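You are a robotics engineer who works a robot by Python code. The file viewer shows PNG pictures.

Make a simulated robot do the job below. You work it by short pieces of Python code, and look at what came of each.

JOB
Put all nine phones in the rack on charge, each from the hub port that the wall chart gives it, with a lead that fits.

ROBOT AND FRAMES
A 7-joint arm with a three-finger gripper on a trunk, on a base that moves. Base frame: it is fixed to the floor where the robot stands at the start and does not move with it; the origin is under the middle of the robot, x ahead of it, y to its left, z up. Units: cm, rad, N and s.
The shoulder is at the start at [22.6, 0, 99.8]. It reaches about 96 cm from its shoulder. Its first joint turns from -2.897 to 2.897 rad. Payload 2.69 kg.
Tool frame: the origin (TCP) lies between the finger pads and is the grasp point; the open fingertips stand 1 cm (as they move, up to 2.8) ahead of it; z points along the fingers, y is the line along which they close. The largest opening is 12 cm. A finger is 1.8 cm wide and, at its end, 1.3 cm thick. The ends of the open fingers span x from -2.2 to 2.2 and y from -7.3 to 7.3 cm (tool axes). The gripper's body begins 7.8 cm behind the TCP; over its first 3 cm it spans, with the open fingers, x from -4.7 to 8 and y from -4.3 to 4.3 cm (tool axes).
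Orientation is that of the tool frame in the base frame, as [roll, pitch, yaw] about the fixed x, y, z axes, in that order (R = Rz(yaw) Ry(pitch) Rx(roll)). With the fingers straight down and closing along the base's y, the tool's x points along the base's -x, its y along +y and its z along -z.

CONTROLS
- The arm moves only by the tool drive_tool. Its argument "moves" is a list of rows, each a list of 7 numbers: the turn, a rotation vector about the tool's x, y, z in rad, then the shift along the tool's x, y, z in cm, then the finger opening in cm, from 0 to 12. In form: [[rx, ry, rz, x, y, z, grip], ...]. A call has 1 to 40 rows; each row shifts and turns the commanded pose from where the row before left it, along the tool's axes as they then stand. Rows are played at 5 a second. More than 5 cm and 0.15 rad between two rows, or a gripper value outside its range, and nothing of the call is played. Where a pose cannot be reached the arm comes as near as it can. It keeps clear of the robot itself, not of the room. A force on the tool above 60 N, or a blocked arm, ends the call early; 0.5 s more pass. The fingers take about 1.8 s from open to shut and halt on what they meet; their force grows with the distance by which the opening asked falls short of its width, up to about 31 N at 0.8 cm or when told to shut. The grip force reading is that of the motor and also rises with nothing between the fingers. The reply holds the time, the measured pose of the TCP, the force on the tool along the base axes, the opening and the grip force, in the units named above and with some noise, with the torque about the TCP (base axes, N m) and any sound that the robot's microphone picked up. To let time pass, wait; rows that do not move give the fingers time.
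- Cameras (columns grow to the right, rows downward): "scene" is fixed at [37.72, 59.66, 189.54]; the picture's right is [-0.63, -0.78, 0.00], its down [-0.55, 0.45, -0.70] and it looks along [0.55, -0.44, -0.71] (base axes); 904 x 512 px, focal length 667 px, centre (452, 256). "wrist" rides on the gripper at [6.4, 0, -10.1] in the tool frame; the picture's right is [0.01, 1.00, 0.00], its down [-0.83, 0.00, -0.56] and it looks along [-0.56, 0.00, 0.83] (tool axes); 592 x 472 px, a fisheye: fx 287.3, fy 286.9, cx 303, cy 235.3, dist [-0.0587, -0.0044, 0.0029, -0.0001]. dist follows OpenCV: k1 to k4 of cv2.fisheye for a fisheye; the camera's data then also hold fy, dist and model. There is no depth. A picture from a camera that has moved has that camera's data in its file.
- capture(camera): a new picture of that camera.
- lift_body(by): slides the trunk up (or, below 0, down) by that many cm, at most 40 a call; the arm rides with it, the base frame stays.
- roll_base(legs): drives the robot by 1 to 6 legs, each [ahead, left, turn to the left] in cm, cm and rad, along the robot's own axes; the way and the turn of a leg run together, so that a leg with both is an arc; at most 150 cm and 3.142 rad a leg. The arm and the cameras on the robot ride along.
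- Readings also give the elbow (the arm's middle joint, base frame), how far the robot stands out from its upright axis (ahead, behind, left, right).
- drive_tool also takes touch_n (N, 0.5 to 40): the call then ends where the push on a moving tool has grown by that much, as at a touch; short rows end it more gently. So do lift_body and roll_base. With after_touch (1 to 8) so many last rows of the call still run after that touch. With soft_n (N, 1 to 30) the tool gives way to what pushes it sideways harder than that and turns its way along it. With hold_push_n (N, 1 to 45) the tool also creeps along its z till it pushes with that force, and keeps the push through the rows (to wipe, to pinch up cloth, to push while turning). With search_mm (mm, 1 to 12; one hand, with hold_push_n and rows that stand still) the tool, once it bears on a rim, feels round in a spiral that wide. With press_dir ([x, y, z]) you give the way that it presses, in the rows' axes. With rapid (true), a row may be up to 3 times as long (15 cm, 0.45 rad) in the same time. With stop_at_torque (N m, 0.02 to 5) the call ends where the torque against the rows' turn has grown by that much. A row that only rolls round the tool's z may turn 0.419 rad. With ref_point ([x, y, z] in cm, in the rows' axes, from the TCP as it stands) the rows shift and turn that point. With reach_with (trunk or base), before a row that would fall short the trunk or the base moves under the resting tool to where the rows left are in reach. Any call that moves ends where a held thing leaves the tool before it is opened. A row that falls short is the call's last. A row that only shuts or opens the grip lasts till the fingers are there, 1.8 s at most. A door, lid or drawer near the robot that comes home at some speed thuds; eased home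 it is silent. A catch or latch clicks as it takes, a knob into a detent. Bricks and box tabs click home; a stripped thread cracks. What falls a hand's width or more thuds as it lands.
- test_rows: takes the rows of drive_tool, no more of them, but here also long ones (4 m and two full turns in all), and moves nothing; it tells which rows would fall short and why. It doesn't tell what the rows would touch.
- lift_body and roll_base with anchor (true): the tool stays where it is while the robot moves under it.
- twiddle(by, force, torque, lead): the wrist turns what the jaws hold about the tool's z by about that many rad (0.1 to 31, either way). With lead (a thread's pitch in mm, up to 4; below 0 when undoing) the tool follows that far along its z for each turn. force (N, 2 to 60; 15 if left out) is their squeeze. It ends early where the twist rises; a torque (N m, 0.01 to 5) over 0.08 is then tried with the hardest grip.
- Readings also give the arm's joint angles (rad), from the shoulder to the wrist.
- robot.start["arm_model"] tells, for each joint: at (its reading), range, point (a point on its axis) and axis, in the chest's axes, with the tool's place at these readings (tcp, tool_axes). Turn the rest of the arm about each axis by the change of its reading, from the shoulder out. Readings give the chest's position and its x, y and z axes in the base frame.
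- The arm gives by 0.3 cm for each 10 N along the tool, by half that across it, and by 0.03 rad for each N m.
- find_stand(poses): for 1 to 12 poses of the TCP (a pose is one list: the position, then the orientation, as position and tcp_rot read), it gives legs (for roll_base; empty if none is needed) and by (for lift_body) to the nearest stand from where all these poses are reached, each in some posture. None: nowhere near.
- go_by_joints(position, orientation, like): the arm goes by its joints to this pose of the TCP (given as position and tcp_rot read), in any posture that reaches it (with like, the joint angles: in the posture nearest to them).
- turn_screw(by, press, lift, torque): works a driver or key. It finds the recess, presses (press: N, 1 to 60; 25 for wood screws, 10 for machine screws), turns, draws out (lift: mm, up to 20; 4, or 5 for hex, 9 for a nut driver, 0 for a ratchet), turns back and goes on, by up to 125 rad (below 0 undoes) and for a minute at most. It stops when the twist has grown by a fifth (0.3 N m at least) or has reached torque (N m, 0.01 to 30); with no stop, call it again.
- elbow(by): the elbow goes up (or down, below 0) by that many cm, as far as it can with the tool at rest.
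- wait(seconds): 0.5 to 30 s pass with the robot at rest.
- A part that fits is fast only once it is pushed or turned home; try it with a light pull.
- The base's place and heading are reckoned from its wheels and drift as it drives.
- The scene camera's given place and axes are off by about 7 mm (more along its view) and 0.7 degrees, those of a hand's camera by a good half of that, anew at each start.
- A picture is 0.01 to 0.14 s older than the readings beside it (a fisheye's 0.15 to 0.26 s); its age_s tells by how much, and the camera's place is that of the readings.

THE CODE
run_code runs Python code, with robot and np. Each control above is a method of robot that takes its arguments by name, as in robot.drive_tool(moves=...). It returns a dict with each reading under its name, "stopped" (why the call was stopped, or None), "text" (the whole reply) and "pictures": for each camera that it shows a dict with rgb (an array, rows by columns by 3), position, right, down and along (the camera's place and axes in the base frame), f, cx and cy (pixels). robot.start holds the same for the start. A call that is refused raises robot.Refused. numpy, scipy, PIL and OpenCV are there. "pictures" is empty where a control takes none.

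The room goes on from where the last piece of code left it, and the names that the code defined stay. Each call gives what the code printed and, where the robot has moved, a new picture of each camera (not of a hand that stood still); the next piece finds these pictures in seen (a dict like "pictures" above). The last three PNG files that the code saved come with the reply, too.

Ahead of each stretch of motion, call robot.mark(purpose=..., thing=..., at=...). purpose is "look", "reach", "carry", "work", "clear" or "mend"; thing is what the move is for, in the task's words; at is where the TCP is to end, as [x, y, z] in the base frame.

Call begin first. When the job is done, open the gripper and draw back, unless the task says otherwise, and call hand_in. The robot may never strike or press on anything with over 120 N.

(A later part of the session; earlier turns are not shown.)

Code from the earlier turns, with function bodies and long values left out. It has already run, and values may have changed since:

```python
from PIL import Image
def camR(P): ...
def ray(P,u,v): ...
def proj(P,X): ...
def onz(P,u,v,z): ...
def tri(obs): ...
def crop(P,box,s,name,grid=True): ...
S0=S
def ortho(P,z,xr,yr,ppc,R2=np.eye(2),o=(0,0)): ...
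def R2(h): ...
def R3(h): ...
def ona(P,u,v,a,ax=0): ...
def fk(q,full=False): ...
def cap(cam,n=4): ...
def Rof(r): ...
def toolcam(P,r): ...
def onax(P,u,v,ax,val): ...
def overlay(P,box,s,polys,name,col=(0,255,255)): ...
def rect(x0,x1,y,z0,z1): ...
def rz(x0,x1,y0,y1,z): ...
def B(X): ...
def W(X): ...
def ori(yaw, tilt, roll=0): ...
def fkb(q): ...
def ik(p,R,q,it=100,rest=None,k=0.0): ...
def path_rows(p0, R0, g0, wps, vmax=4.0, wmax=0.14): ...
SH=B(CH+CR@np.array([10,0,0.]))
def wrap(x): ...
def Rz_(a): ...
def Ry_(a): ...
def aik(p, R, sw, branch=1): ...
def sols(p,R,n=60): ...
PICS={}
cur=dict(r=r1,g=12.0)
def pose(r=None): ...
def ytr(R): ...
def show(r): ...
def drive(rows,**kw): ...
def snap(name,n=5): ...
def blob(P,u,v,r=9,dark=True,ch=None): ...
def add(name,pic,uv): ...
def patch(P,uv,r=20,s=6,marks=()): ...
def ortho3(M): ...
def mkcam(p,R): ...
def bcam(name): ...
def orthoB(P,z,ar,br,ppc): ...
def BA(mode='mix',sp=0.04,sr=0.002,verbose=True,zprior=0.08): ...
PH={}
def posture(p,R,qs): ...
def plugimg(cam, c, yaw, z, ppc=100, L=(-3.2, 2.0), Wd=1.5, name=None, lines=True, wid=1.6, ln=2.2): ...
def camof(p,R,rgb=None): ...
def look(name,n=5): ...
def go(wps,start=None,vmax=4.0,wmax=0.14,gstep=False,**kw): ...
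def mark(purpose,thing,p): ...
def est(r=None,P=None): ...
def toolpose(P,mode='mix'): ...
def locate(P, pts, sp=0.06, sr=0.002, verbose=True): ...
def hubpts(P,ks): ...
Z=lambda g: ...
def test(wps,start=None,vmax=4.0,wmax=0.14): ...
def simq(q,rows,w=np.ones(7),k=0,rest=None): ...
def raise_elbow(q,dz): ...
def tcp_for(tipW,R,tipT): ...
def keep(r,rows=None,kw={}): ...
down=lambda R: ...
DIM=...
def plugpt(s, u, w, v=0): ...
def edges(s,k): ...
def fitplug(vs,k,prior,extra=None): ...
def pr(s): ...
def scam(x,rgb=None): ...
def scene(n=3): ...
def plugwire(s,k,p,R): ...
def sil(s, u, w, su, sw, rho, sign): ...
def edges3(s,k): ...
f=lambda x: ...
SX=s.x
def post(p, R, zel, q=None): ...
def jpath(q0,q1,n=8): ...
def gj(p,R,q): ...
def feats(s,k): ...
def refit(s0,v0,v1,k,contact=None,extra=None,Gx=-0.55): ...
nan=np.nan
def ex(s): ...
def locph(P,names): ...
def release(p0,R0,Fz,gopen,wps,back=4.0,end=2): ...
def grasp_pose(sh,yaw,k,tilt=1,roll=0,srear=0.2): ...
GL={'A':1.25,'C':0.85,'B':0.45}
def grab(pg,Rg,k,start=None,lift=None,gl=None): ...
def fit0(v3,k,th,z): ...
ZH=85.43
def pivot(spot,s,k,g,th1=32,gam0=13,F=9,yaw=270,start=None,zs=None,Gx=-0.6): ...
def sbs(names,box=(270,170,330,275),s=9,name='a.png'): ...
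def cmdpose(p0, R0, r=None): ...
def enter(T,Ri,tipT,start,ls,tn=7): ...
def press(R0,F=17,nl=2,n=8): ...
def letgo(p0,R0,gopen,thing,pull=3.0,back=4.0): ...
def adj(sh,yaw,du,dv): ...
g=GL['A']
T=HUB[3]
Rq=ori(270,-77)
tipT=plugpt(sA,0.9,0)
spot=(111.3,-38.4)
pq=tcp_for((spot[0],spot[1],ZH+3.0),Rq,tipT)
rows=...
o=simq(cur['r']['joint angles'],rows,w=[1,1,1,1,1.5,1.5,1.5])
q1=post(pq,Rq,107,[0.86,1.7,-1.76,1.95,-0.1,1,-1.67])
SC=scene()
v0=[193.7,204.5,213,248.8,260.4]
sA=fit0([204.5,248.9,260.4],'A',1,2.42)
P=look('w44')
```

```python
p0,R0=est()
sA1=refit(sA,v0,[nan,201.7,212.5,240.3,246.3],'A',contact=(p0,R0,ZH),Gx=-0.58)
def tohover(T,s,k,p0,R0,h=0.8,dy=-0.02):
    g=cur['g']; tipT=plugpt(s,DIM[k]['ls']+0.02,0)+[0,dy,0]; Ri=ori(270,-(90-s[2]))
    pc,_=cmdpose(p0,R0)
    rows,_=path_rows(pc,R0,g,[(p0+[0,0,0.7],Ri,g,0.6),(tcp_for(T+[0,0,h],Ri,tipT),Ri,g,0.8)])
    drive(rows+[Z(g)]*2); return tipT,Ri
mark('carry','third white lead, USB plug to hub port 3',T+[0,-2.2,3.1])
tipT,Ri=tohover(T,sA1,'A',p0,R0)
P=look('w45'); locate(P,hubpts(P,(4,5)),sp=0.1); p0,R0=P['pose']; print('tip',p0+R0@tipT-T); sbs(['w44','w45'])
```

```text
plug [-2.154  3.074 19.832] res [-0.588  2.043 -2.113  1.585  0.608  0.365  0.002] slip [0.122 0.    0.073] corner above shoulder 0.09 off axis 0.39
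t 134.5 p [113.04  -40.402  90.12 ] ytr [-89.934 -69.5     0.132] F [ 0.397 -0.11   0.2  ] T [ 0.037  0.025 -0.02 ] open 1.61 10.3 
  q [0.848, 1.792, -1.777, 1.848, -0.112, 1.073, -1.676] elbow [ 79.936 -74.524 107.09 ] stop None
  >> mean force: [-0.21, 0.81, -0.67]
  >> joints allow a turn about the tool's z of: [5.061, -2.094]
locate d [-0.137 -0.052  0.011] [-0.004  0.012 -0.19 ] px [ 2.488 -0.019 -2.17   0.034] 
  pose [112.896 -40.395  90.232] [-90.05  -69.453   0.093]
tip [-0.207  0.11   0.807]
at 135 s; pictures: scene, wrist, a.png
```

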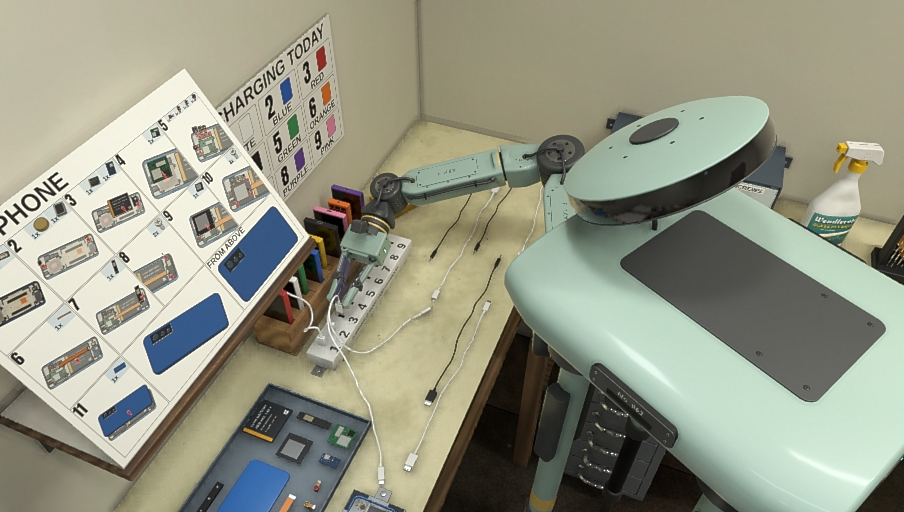

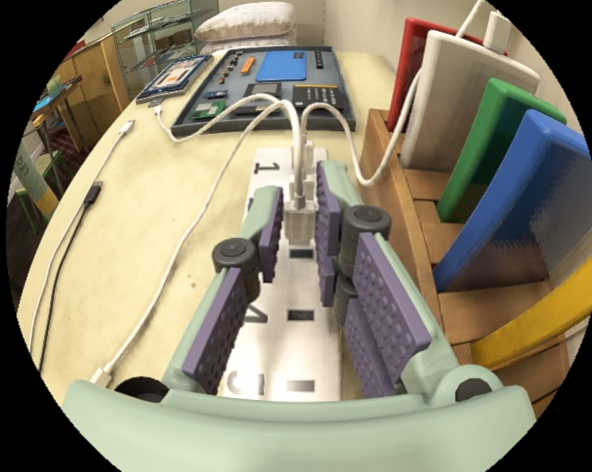

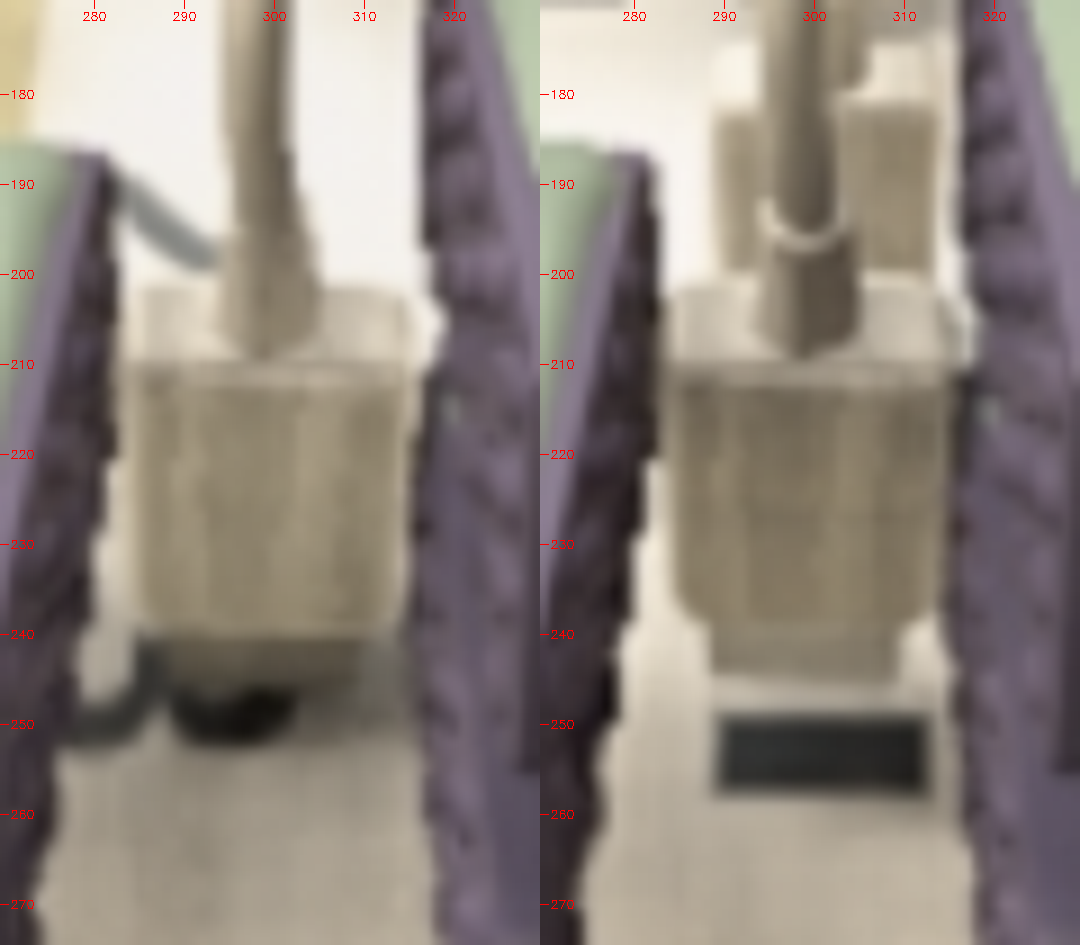

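```python
def near(s1): return lambda s:(plugpt(s,-1.7,0)-plugpt(s1,-1.7,0))[[0,2]]/0.06
sA2=refit(sA,v0,[196.5,201.3,212.3,239.3,245.2],'A',extra=near(sA1),Gx=-0.58)
tipT=plugpt(sA2,0.9,0)+[0,-0.02,0]; Ri=ori(270,-(90-sA2[2]))
locate(P,[(T,np.array([301.1,253.2]),0.25)]+hubpts(P,(4,)),sp=0.1); p0,R0=P['pose']; print('tip',p0+R0@tipT-T)
mark('work','plug the third white lead into hub port 3',tcp_for(T-[0,0,0.9],Ri,tipT))
def plugin(T,Ri,tipT,start,ls,loc,names,F=18,thr=-0.2):
    global P,p0,R0
    enter(T,Ri,tipT,start,ls)
    P=look(names[0]); p0,R0=loc(P); d=p0+R0@tipT-T; print('tip',d)
    if d[2]<thr:
        r=press(R0,F)
        P=look(names[1]); p0,R0=loc(P); print('tip',p0+R0@tipT-T); sbs(names); return 'snap' in r['text']
    sbs(names[:1]); return False
ok=plugin(T,Ri,tipT,(p0,R0),0.88,lambda P:locate(P,hubpts(P,(4,)),sp=0.1),['w46','w47']); print(ok)
SC=scene(); crop(SC,(390,280,460,340),14,'b.png')
```

```text
plug [-2.119  3.116 20.624] res [ 0.801 -1.148  1.535 -1.822  1.63   0.736  0.455  0.434  0.32 ] slip [0.147 0.    0.091] corner above shoulder 0.08 off axis 0.44
locate d [-0.029 -0.037 -0.03 ] [-0.006  0.003  0.055] px [-0.256  0.024  0.21  -0.007] 
  pose [113.004 -40.38   90.191] [-89.805 -69.451   0.102]
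tip [-0.107  0.187  0.783]
t 138.7 p [113.233 -40.832  89.09 ] ytr [-90.336 -69.844   0.13 ] F [-0.783  0.443  0.1  ] T [-0.02  -0.035 -0.01 ] open 1.65 10.3 
  q [0.852, 1.766, -1.791, 1.841, -0.129, 1.068, -1.686] elbow [ 79.901 -74.768 106.13 ] stop stopped in row 13: the force on the tool changed by as much as was asked; the commanded pose now lies on the row's line, as far along as the tool got
  >> joints allow a turn about the tool's z of: [5.061, -2.094]
  >> stopped in row 13: the force on the tool changed by as much as was asked; the commanded pose now lies on the row's line, as far along as the tool got
locate d [-0.052  0.051  0.021] [ 0.003  0.004 -0.002] px [-0.015 -0.017] 
  pose [113.124 -40.734  89.133] [-90.374 -69.822   0.161]
tip [ 0.039 -0.141 -0.26 ]
t 141.2 p [113.142 -40.872  88.46 ] ytr [-90.038 -70.59    0.202] F [-0.427  1.276 19.4  ] T [ 0.445 -0.045  0.05 ] open 1.65 30.9 
  q [0.846, 1.742, -1.799, 1.831, -0.136, 1.073, -1.696] elbow [ 79.988 -74.898 105.38 ] stop None
  >> mean force: [-0.43, 0.37, 12.98]
  >> joints allow a turn about the tool's z of: [5.061, -2.094]
  >> heard: snap
locate d [-0.029 -0.023 -0.01 ] [-0.001  0.002 -0.001] px [-0.009  0.008] 
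  pose [113.126 -40.771  88.477] [-90.098 -70.622   0.197]
tip [ 0.032 -0.123 -0.886]
True
at 141 s; pictures: scene, wrist, a.png, b.png
```

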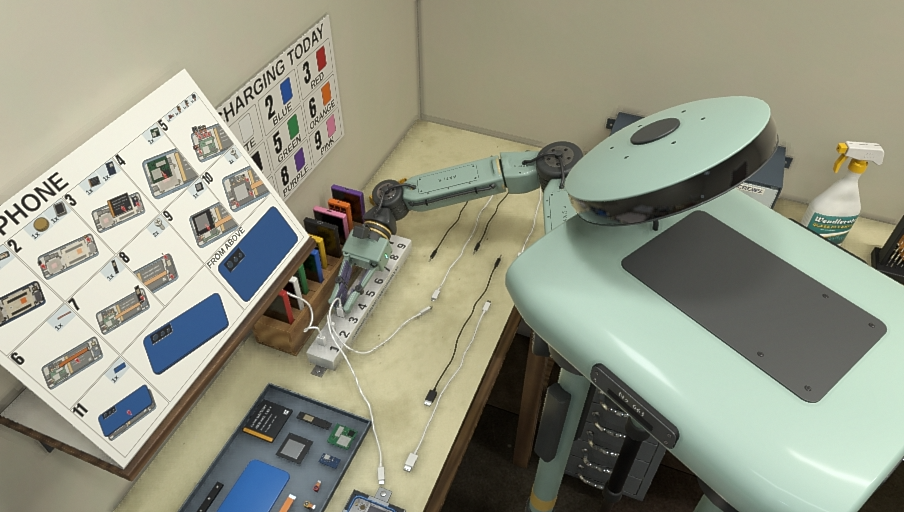

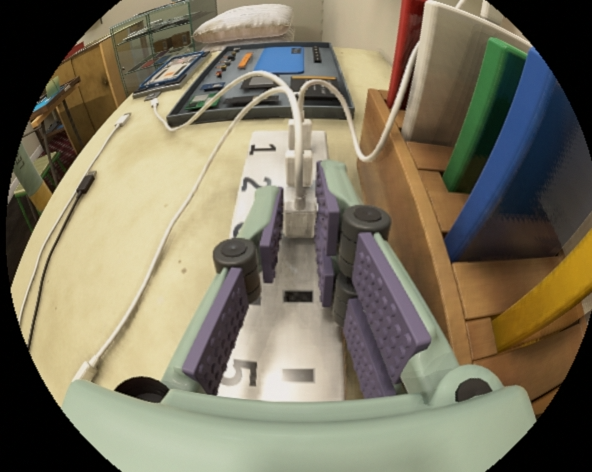

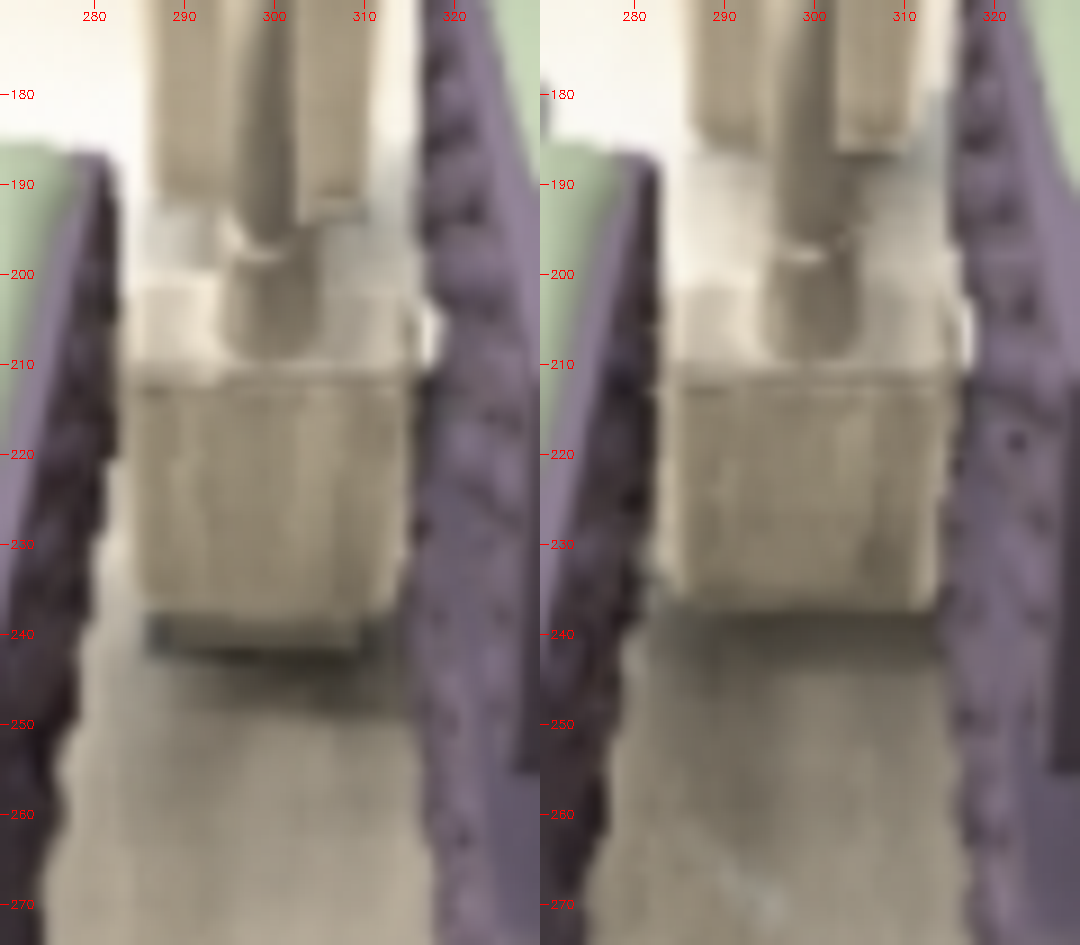

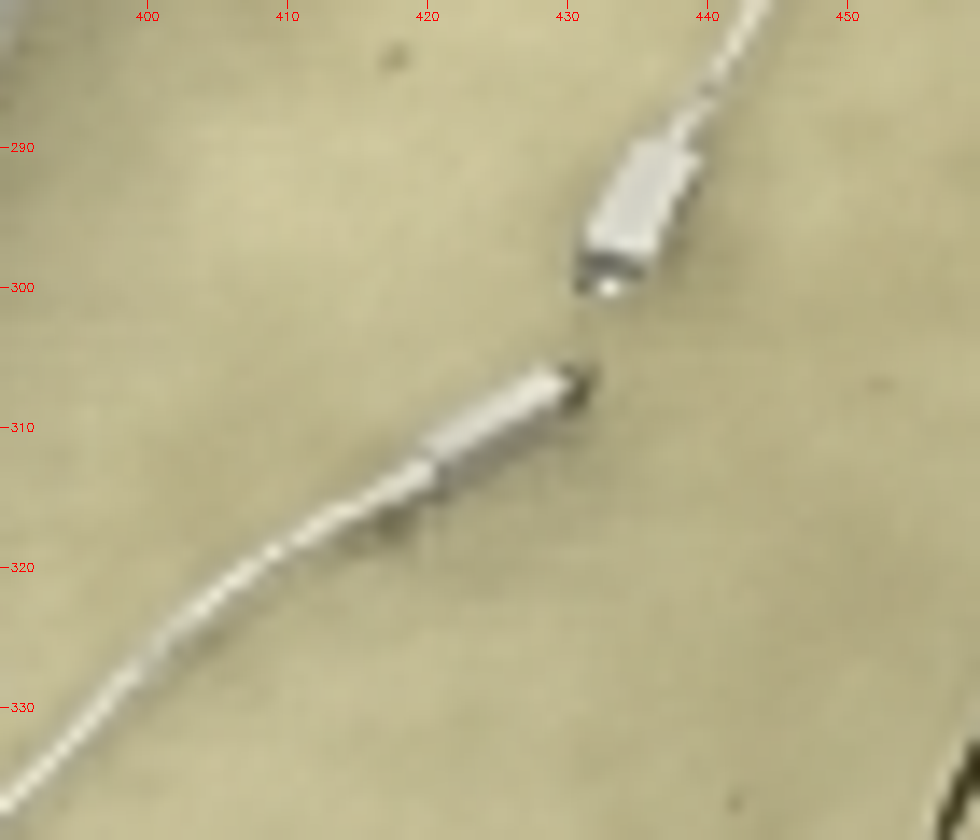

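```python
a1=onz(SC,429,306.5,83.1); a0_=onz(SC,419.7,312,83.1); yw=np.degrees(np.arctan2(*(a1-a0_)[[1,0]]))%360; print(a1,a0_,yw)
sh=a1[:2]
pg,Rg=grasp_pose(sh,yw,'C',1,0)
wps=[((110,-48,96),ori(268,-55),2.2),((103,-48,95),ori(250,-20),2.2),(pg+[0,0,5.5],Rg,2.2),(pg+[0,0,3.5],Rg,2.2,1.0)]
e=p0+[0,0,0.7]-4*R0[:,2]
rows,_=path_rows(e,R0,2.2,wps); rows0,_=path_rows(p0,R0,2.2,[(e,R0,2.2)]); t=robot.test_rows(moves=rows0+rows)['text']; print(t)
if t.startswith('every'):
    e,Re=letgo(p0,R0,2.6,'third white lead, USB plug',pull=5); g=2.2
    mark('reach','small plug of the third white lead',pg)
    rows,_=path_rows(e,Re,g,wps); drive(rows+[Z(g)]*2)
    P=look('w48'); plugimg(P['cam'],sh,yw,83.1,wid=0.66,ln=2.2,L=(-4,2),Wd=2,name='a.png'); crop(P,(260,140,340,250),8,'b.png')
```

```text
[ 98.505 -48.992  83.1  ] [ 99.695 -46.911  83.1  ] 240.24516031666707
every row is in reach
t 142.2 p [113.029 -40.706  88.49 ] ytr [-90.006 -69.5     0.052] F [0.186 0.125 1.9  ] T [ 0.036 -0.078  0.01 ] open 1.65 30.7 
  q [0.846, 1.756, -1.796, 1.838, -0.145, 1.068, -1.682] elbow [ 80.17  -74.496 105.67 ] stop None
  >> mean force: [-0.19, 0.42, 1.84]
  >> joints allow a turn about the tool's z of: [5.061, -2.094]
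pull 1.9
t 143.7 p [113.131 -44.566  90.53 ] ytr [-90.17  -69.557   0.092] F [ 0.09  -0.855  0.1  ] T [ 0.022 -0.001 -0.02 ] open 2.6 0.0 
  q [0.885, 1.789, -1.775, 1.775, -0.115, 1.175, -1.691] elbow [ 78.921 -74.57  106.69 ] stop None
  >> joints allow a turn about the tool's z of: [5.061, -2.094]
t 147.6 p [ 99.673 -46.971  88.33 ] ytr [-119.994    2.12     0.263] F [-0.212  0.235  0.1  ] T [-0.03   0.028  0.02 ] open 2.18 0.0 
  q [0.932, 1.885, -1.293, 2.375, -1.166, 1.564, -0.079] elbow [ 76.941 -73.887 111.96 ] stop None
  >> mean force: [0.34, 0.24, -0.88]
  >> joints allow a turn about the tool's z of: [3.142, -2.967]
at 148 s; pictures: scene, wrist, a.png, b.png
```

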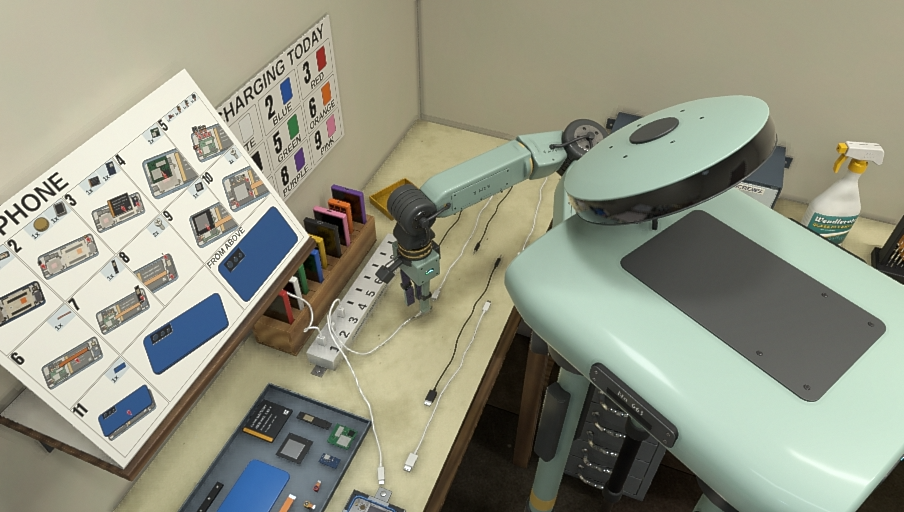

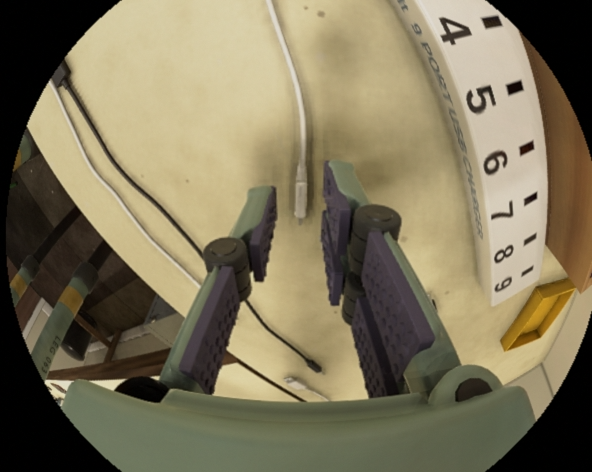

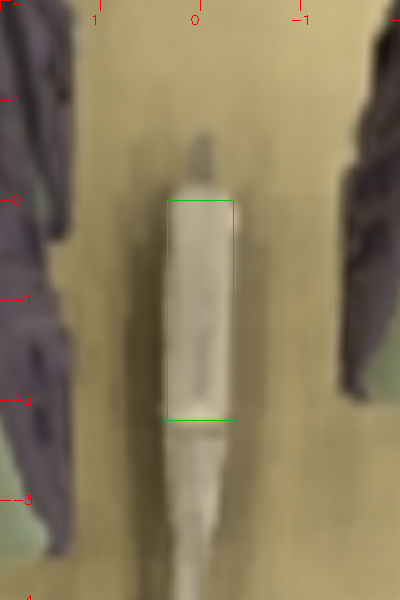

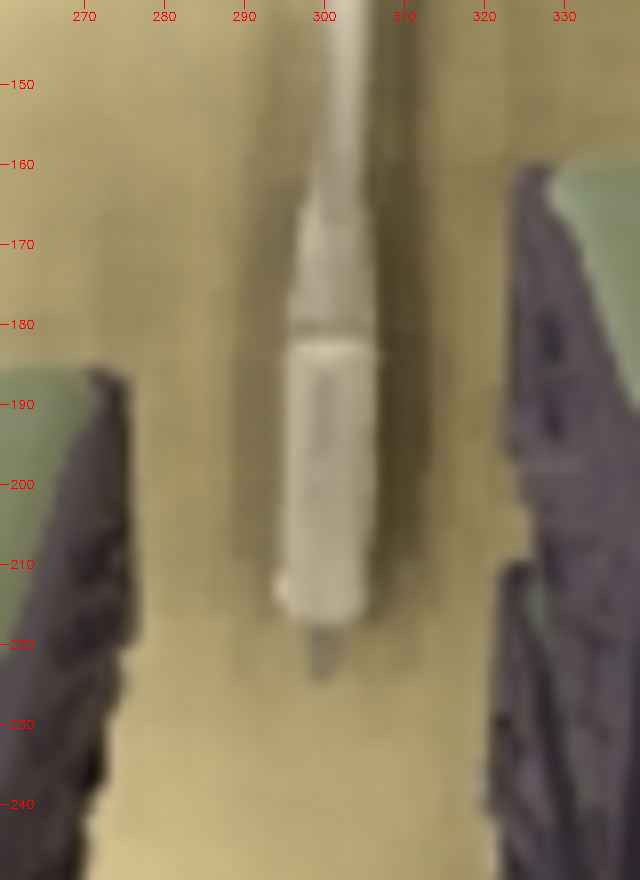

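```python
DIM['E']=dict(L=2.22,t=1.19,wd=0.66,ls=0.63,ts=0.83,ws=0.26); GL['E']=0.2
sh=adj(sh,yw,0.1,0.0); yw=239.5
pg,Rg=grasp_pose(sh,yw,'E',9,0,srear=0.22); print(pg)
p0,R0=P['pose']; g=1.6; cur['g']=g
rows,_=path_rows(p0,R0,g,[(pg+[0,0,2.0],Rg,g,1.0)],wmax=0.07); drive(rows)
grab(pg,Rg,'E',start=(pg+[0,0,2.0],Rg)); g=GL['E']
P=look('w49'); sbs(['w49'],(270,170,330,275))
T=PH['red']; Rf=ori(180,-80)
for pp in ((104,-36,104),(112,-31,104),(120.4,-30.8,100.6)):
    q=post(pp,Rf,110,[0.93,1.81,-1.44,2.455,-2.54,1.02,1.47]); print(pp,q,fkb(q)[0],fkb(q)[2][3],fkb(q)[2][5])
```

```text
[ 99.902 -46.623  84.982]
t 148.5 p [ 99.99  -46.552  87.   ] ytr [-120.545    8.938    0.203] F [ 0.844 -0.133  0.1  ] T [ 0.003 -0.036  0.03 ] open 1.61 0.1 
  q [0.827, 1.944, -1.382, 2.349, -1.18, 1.597, -0.016] elbow [ 80.453 -72.289 113.58 ] stop None
  >> joints allow a turn about the tool's z of: [2.967, -2.967]
t 150.7 p [100.03  -46.644  84.98 ] ytr [-120.545    8.824    0.203] F [-0.034 -0.67   0.5  ] T [0.014 0.004 0.   ] open 0.7 30.5 
  q [0.819, 1.925, -1.436, 2.365, -1.23, 1.567, -0.003] elbow [ 80.598 -72.44  112.55 ] stop None
  >> mean force: [0.11, 0.04, 0.45]
  >> joints allow a turn about the tool's z of: [2.967, -2.967]
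(104, -36, 104) [ 1.038  1.842 -0.909  2.566 -2.299  1.46   1.746] [112.086 -50.173 114.263] [ 72.688 -74.65  111.496] [ 89.775 -43.302 117.29 ]
(112, -31, 104) [ 0.508  1.961 -1.265  2.566 -2.505  1.634  1.806] [115.622 -33.301 106.228] [ 89.256 -66.845 114.45 ] [ 92.486 -31.1   109.975]
(120.4, -30.8, 100.6) [ 0.423  1.845 -1.489  2.477 -2.74   1.508  1.728] [120.4 -30.8 100.6] [ 92.544 -66.295 109.812] [ 97.219 -30.796 104.7  ]
at 151 s; pictures: scene, wrist, a.png
```

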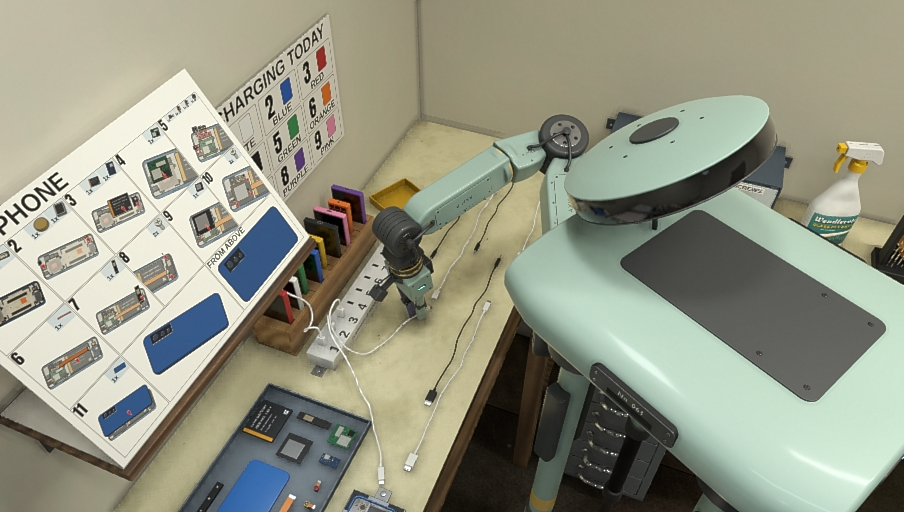

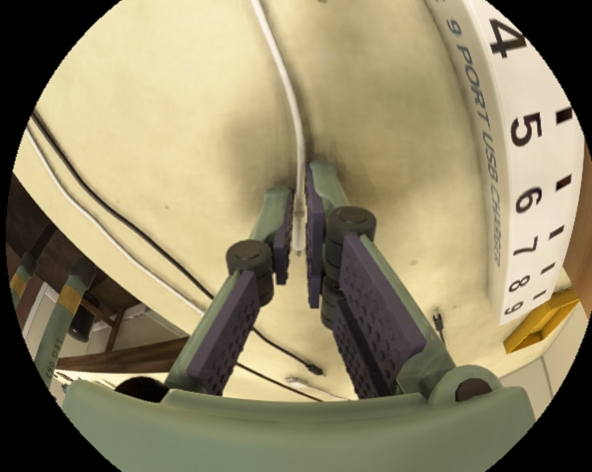

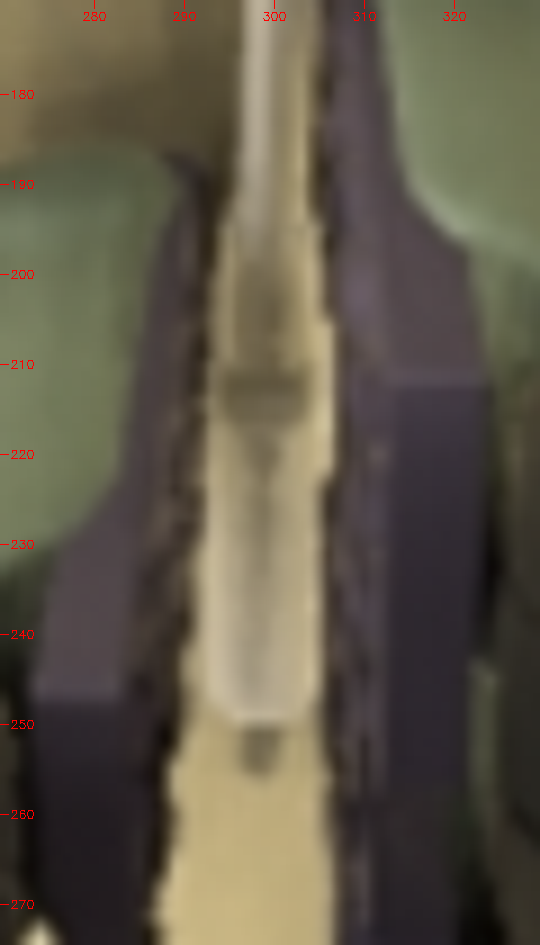

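```python
crop(PICS['w42'],(390,0,540,90),8,'a.png'); crop(S0,(285,215,335,275),16,'b.png')
c=PICS['w42']['cam']; Sx=scam(SX,S0['rgb'])
for z in (112,114,116,118): 
    x=onz(Sx,315,243,z); print(z,x,proj(c,x),proj(c,[130,x[1],z]))
```

```text
112 [111.174 -32.138 112.   ] [416.358  16.788] [514.82   52.928]
114 [109.882 -30.447 114.   ] [406.299   0.531] [513.101  39.807]
116 [108.591 -28.757 116.   ] [396.049 -14.659] [511.064  27.261]
118 [107.299 -27.066 118.   ] [385.735 -28.722] [508.753  15.31 ]
at 151 s; pictures: a.png, b.png
```

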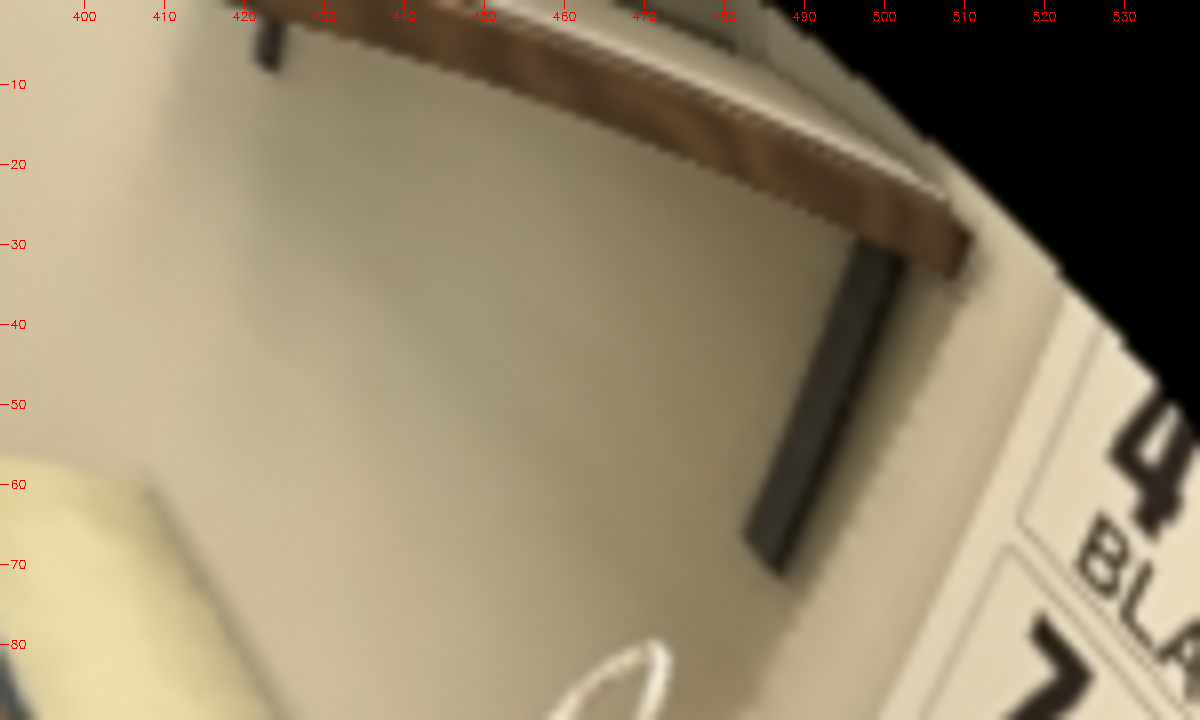

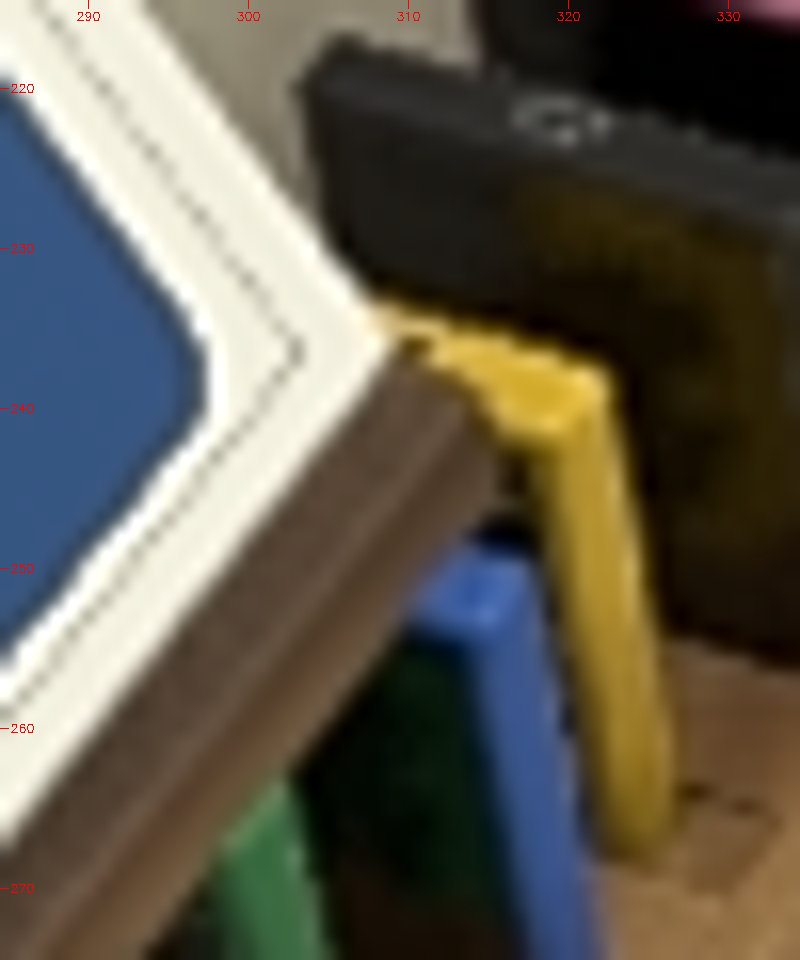

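```python
crop(PICS['w43'],(420,0,540,150),8,'a.png'); crop(PICS['w42'],(420,70,490,150),12,'b.png'); crop(PICS['w32'],(240,110,360,200),9,'c.png')
```

```text
at 151 s; pictures: a.png, b.png, c.png
```

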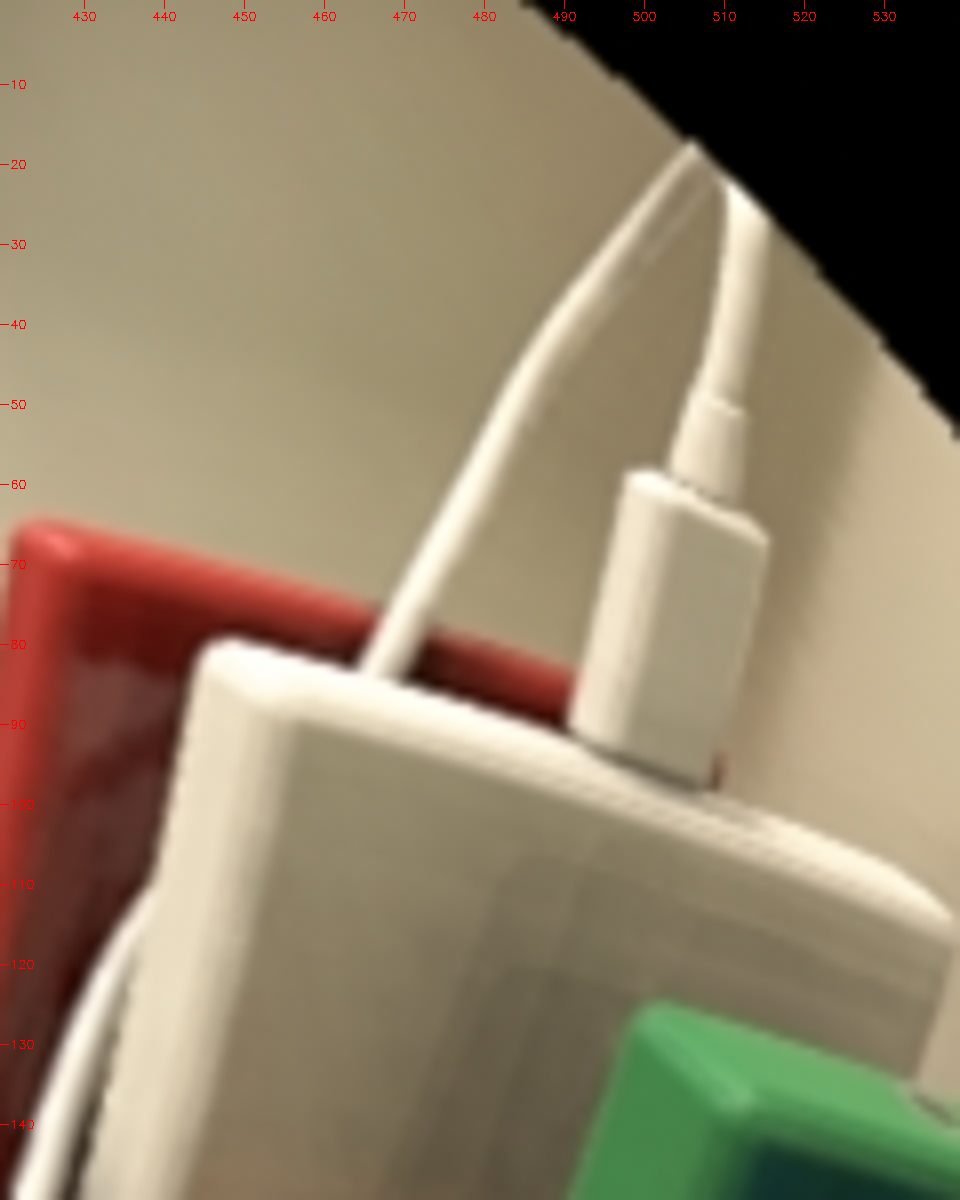

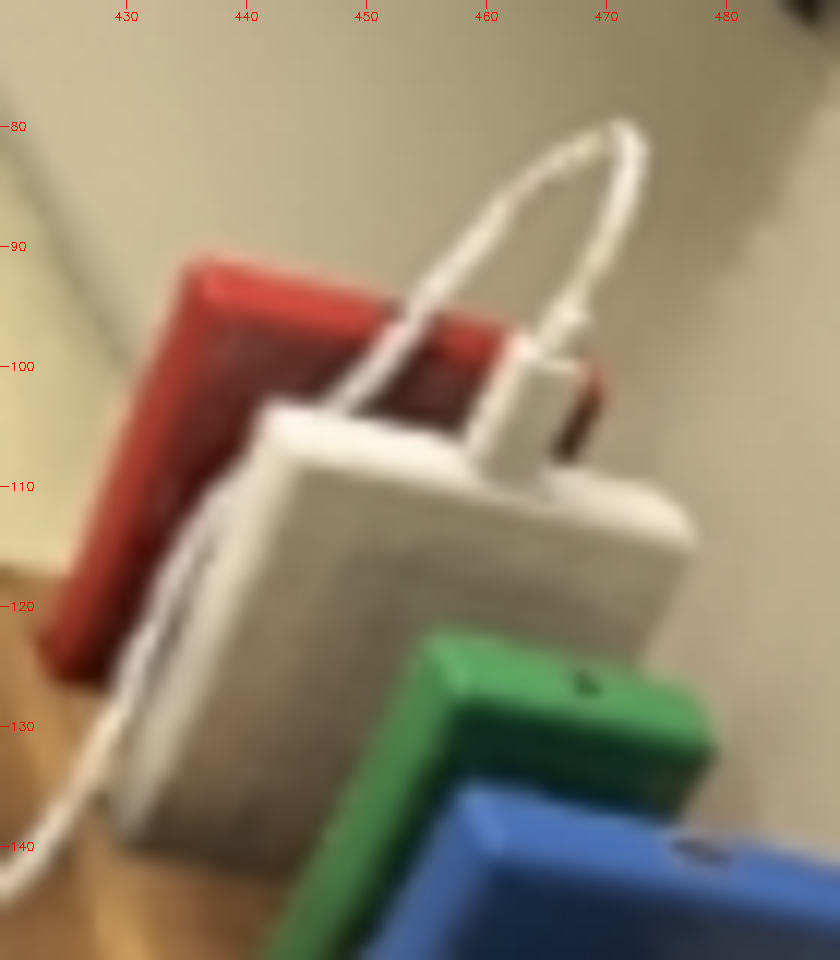

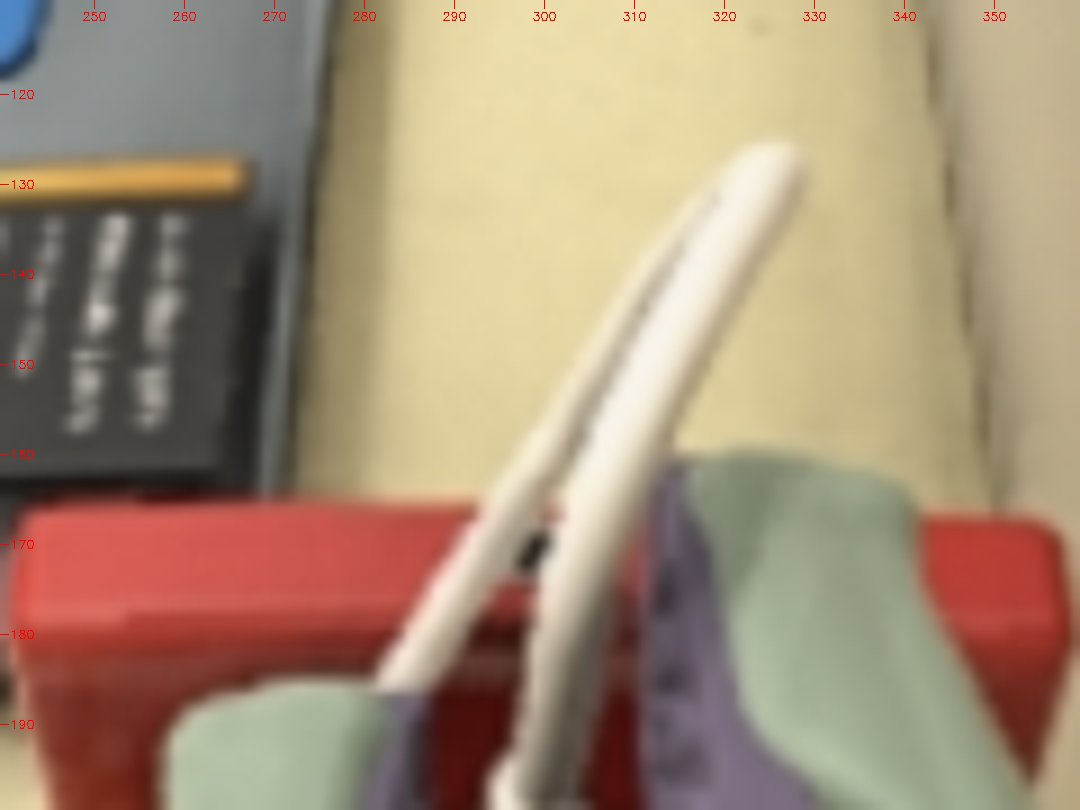

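```python
def dens(pts,n=30):
    pts=np.array(pts,float); t=np.r_[0,np.cumsum(np.linalg.norm(np.diff(pts,axis=0),axis=1))]; s=np.linspace(0,t[-1],n*len(pts)); return np.stack([np.interp(s,t,pts[:,0]),np.interp(s,t,pts[:,1])],1)
def match(cA,ptsA,cB,curveB):
    cb=dens(curveB); out=[]
    for u,v in ptsA:
        best=min((tri([(cA,u,v),(cB,*b)]) for b in cb),key=lambda o:np.linalg.norm(o[1][0])+np.linalg.norm(o[1][1])); out.append(best[0]); print(best[0],np.round(np.linalg.norm(best[1][0]),1))
    return out
desc=[(323,127),(317,133),(308,145),(298,163),(290,176),(283,186)]
match(PICS['w32']['cam'],desc,PICS['w42']['cam'],[(471,80),(466,82.5),(461,87),(455,95),(448,103),(438,111),(431,125)])
match(PICS['w32']['cam'],desc,PICS['w43']['cam'],[(510,13),(505,19),(487,43),(467,83),(438,113),(425,140)])
for k,pp in enumerate([(114.5,-30,101,-66),(116,-30,102,-72),(117,-30,102.3,-76)]):
    R=ori(180,pp[3]); p=np.array(pp[:3]); print(p+R@np.array([8.3,0,-12]),p+R@np.array([8,0,-9]),'tip',p+R@np.array([-3.05,0,2.6]),'wrist d',np.linalg.norm(p-23.5*R[:,2]-SH))
```

```text
[123.75  -30.576 101.18 ] 0.0
[123.448 -30.739 100.877] 0.1
[122.999 -30.878 100.094] 0.1
[122.477 -31.111  98.831] 0.1
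[122.014 -31.359  97.951] 0.0
[121.587 -31.586  97.266] 0.0
[123.697 -31.081 101.615] 0.0
[123.392 -31.45  101.519] 0.0
[122.98  -31.421 100.622] 0.0
[122.478 -31.56   99.343] 0.0
[122.036 -31.876  98.594] 0.1
[121.645 -32.245  98.144] 0.0
[106.913 -30.    113.463] [109.532 -30.    111.969] tip [115.635 -30.     97.156] wrist d 28.288585628653788
[107.152 -30.    113.602] [109.913 -30.    112.39 ] tip [117.53  -30.     98.296] wrist d 28.353245355173335
[107.364 -30.    113.257] [110.203 -30.    112.24 ] tip [118.785 -30.     98.712] wrist d 28.43366441916583
at 151 s; pictures: none, as the robot has not moved
```

```python
p0,R0=P['pose']
wps=[(p0+[0,0,2],R0,g,2),((103,-42,97),ori(215,-15),g),((109,-35,100.5),ori(192,-48),g),((114,-29.5,100.6),ori(180,-65),g),((117,-28.5,101.8),ori(180,-77),g,2)]
rows=test(wps+[((121.5,-28.3,101.8),ori(180,-80),g),((120.4,-30.8,100.3),ori(180,-80),g)])
o=simq(cur['r']['joint angles'],rows,w=[1,1,1,1,1.3,1.3,1.3])
for q in o[::2]: p,R,pts,_=fkb(q); print(q,pts[3].round(0),pts[5].round(0),(p+R@np.array([8.3,0,-9])).round(1),(p+R@np.array([8.3,0,-12])).round(1))
```

```text
19 rows; own ik [ 0.429  2.124 -1.593  2.478 -2.683  1.393  1.99 ] [ 90.097 -63.279 118.619] | every row is in reach
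[ 0.83   1.944 -1.382  2.348 -1.18   1.595 -0.018] [ 80. -72. 114.] [102. -43. 110.] [104.8 -38.3  94.5] [105.  -37.9  97.5]
[ 0.894  1.937 -1.24   2.329 -1.107  1.536  0.116] [ 78. -73. 114.] [101. -45. 114.] [106.3 -38.4 100. ] [106.2 -38.4 103. ]
[ 0.944  1.936 -1.117  2.317 -1.061  1.461  0.272] [ 76. -73. 114.] [ 99. -45. 118.] [107.3 -38.6 105.2] [106.9 -38.9 108.2]
[ 0.982  1.949 -1.034  2.358 -1.116  1.318  0.479] [ 75. -73. 115.] [ 97. -45. 120.] [107.9 -38.2 109. ] [106.9 -38.7 111.8]
[ 1.005  2.008 -1.006  2.452 -1.31   1.115  0.789] [ 74. -72. 117.] [ 94. -42. 118.] [108.  -36.9 111.1] [106.4 -37.4 113.6]
[ 0.994  2.134 -1.017  2.538 -1.621  0.965  1.248] [ 74. -70. 121.] [ 92. -39. 116.] [107.9 -35.2 112.6] [105.7 -35.7 114.6]
[ 0.786  2.35  -1.178  2.557 -2.011  1.027  1.798] [ 79. -63. 126.] [ 92. -33. 113.] [108.8 -31.5 112.2] [106.3 -31.7 113.7]
[ 0.526  2.466 -1.427  2.534 -2.301  1.189  2.133] [ 83. -58. 128.] [ 93. -29. 109.] [109.7 -29.  111.9] [106.9 -29.  112.9]
[ 0.372  2.451 -1.632  2.468 -2.512  1.263  2.222] [ 87. -56. 127.] [ 96. -28. 106.] [112.1 -28.4 111.6] [109.2 -28.4 112.2]
[ 0.395  2.408 -1.716  2.478 -2.648  1.263  2.253] [ 87. -58. 126.] [ 97. -31. 104.] [113.  -30.8 109.9] [110.  -30.8 110.5]
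at 151 s; pictures: scene, wrist
```

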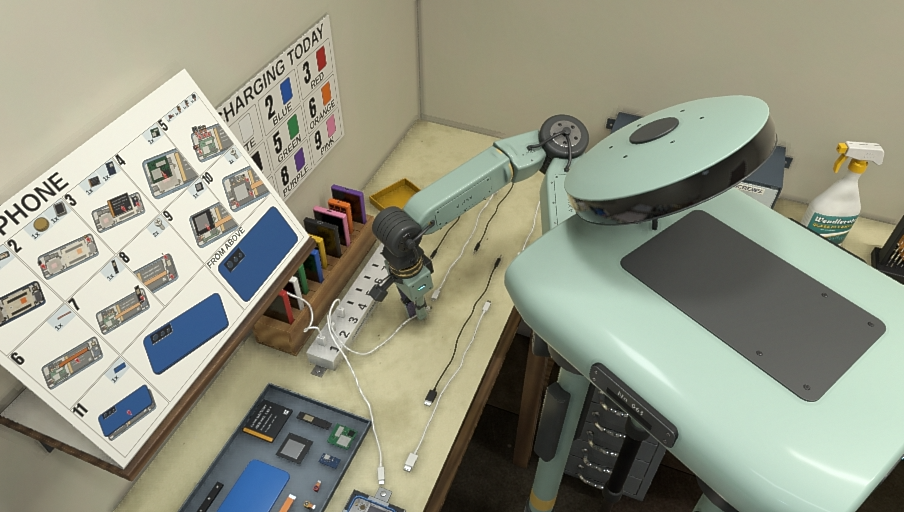

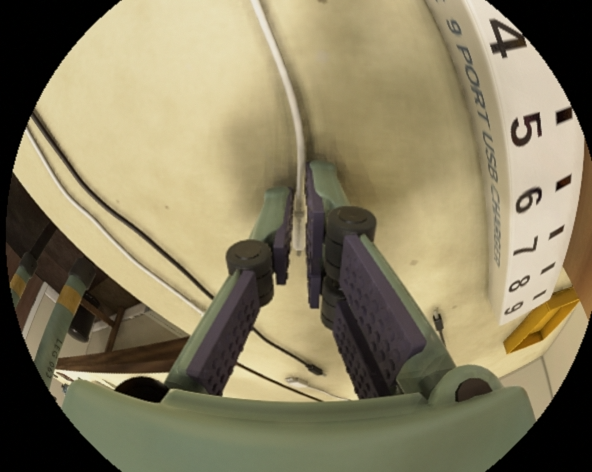

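```python
mark('carry','third white lead, small plug to the red phone',(120.4,-30.8,100.3))
rows,_=path_rows(p0,R0,g,wps); drive(rows+[Z(g)]*2)
P=look('w50'); Image.fromarray(P['rgb'].astype(np.uint8)).resize((1184,944),Image.BICUBIC).save('a.png')
SC=scene(); crop(SC,(260,240,420,390),6,'b.png'); crop(P,(270,170,330,275),9,'c.png')
```

```text
t 154.5 p [116.934 -28.219 101.63 ] ytr [-179.73   -76.49    -0.008] F [ 0.03  -1.166 -0.6  ] T [-0.021  0.023 -0.06 ] open 0.7 30.0 
  q [0.361, 1.932, -1.405, 2.522, -2.552, 1.593, 1.782] elbow [ 93.512 -63.891 113.12 ] stop None
  >> mean force: [0.66, 0.14, 0.1]
  >> joints allow a turn about the tool's z of: [1.745, -4.887]
at 154 s; pictures: scene, wrist, a.png, b.png, c.png
```

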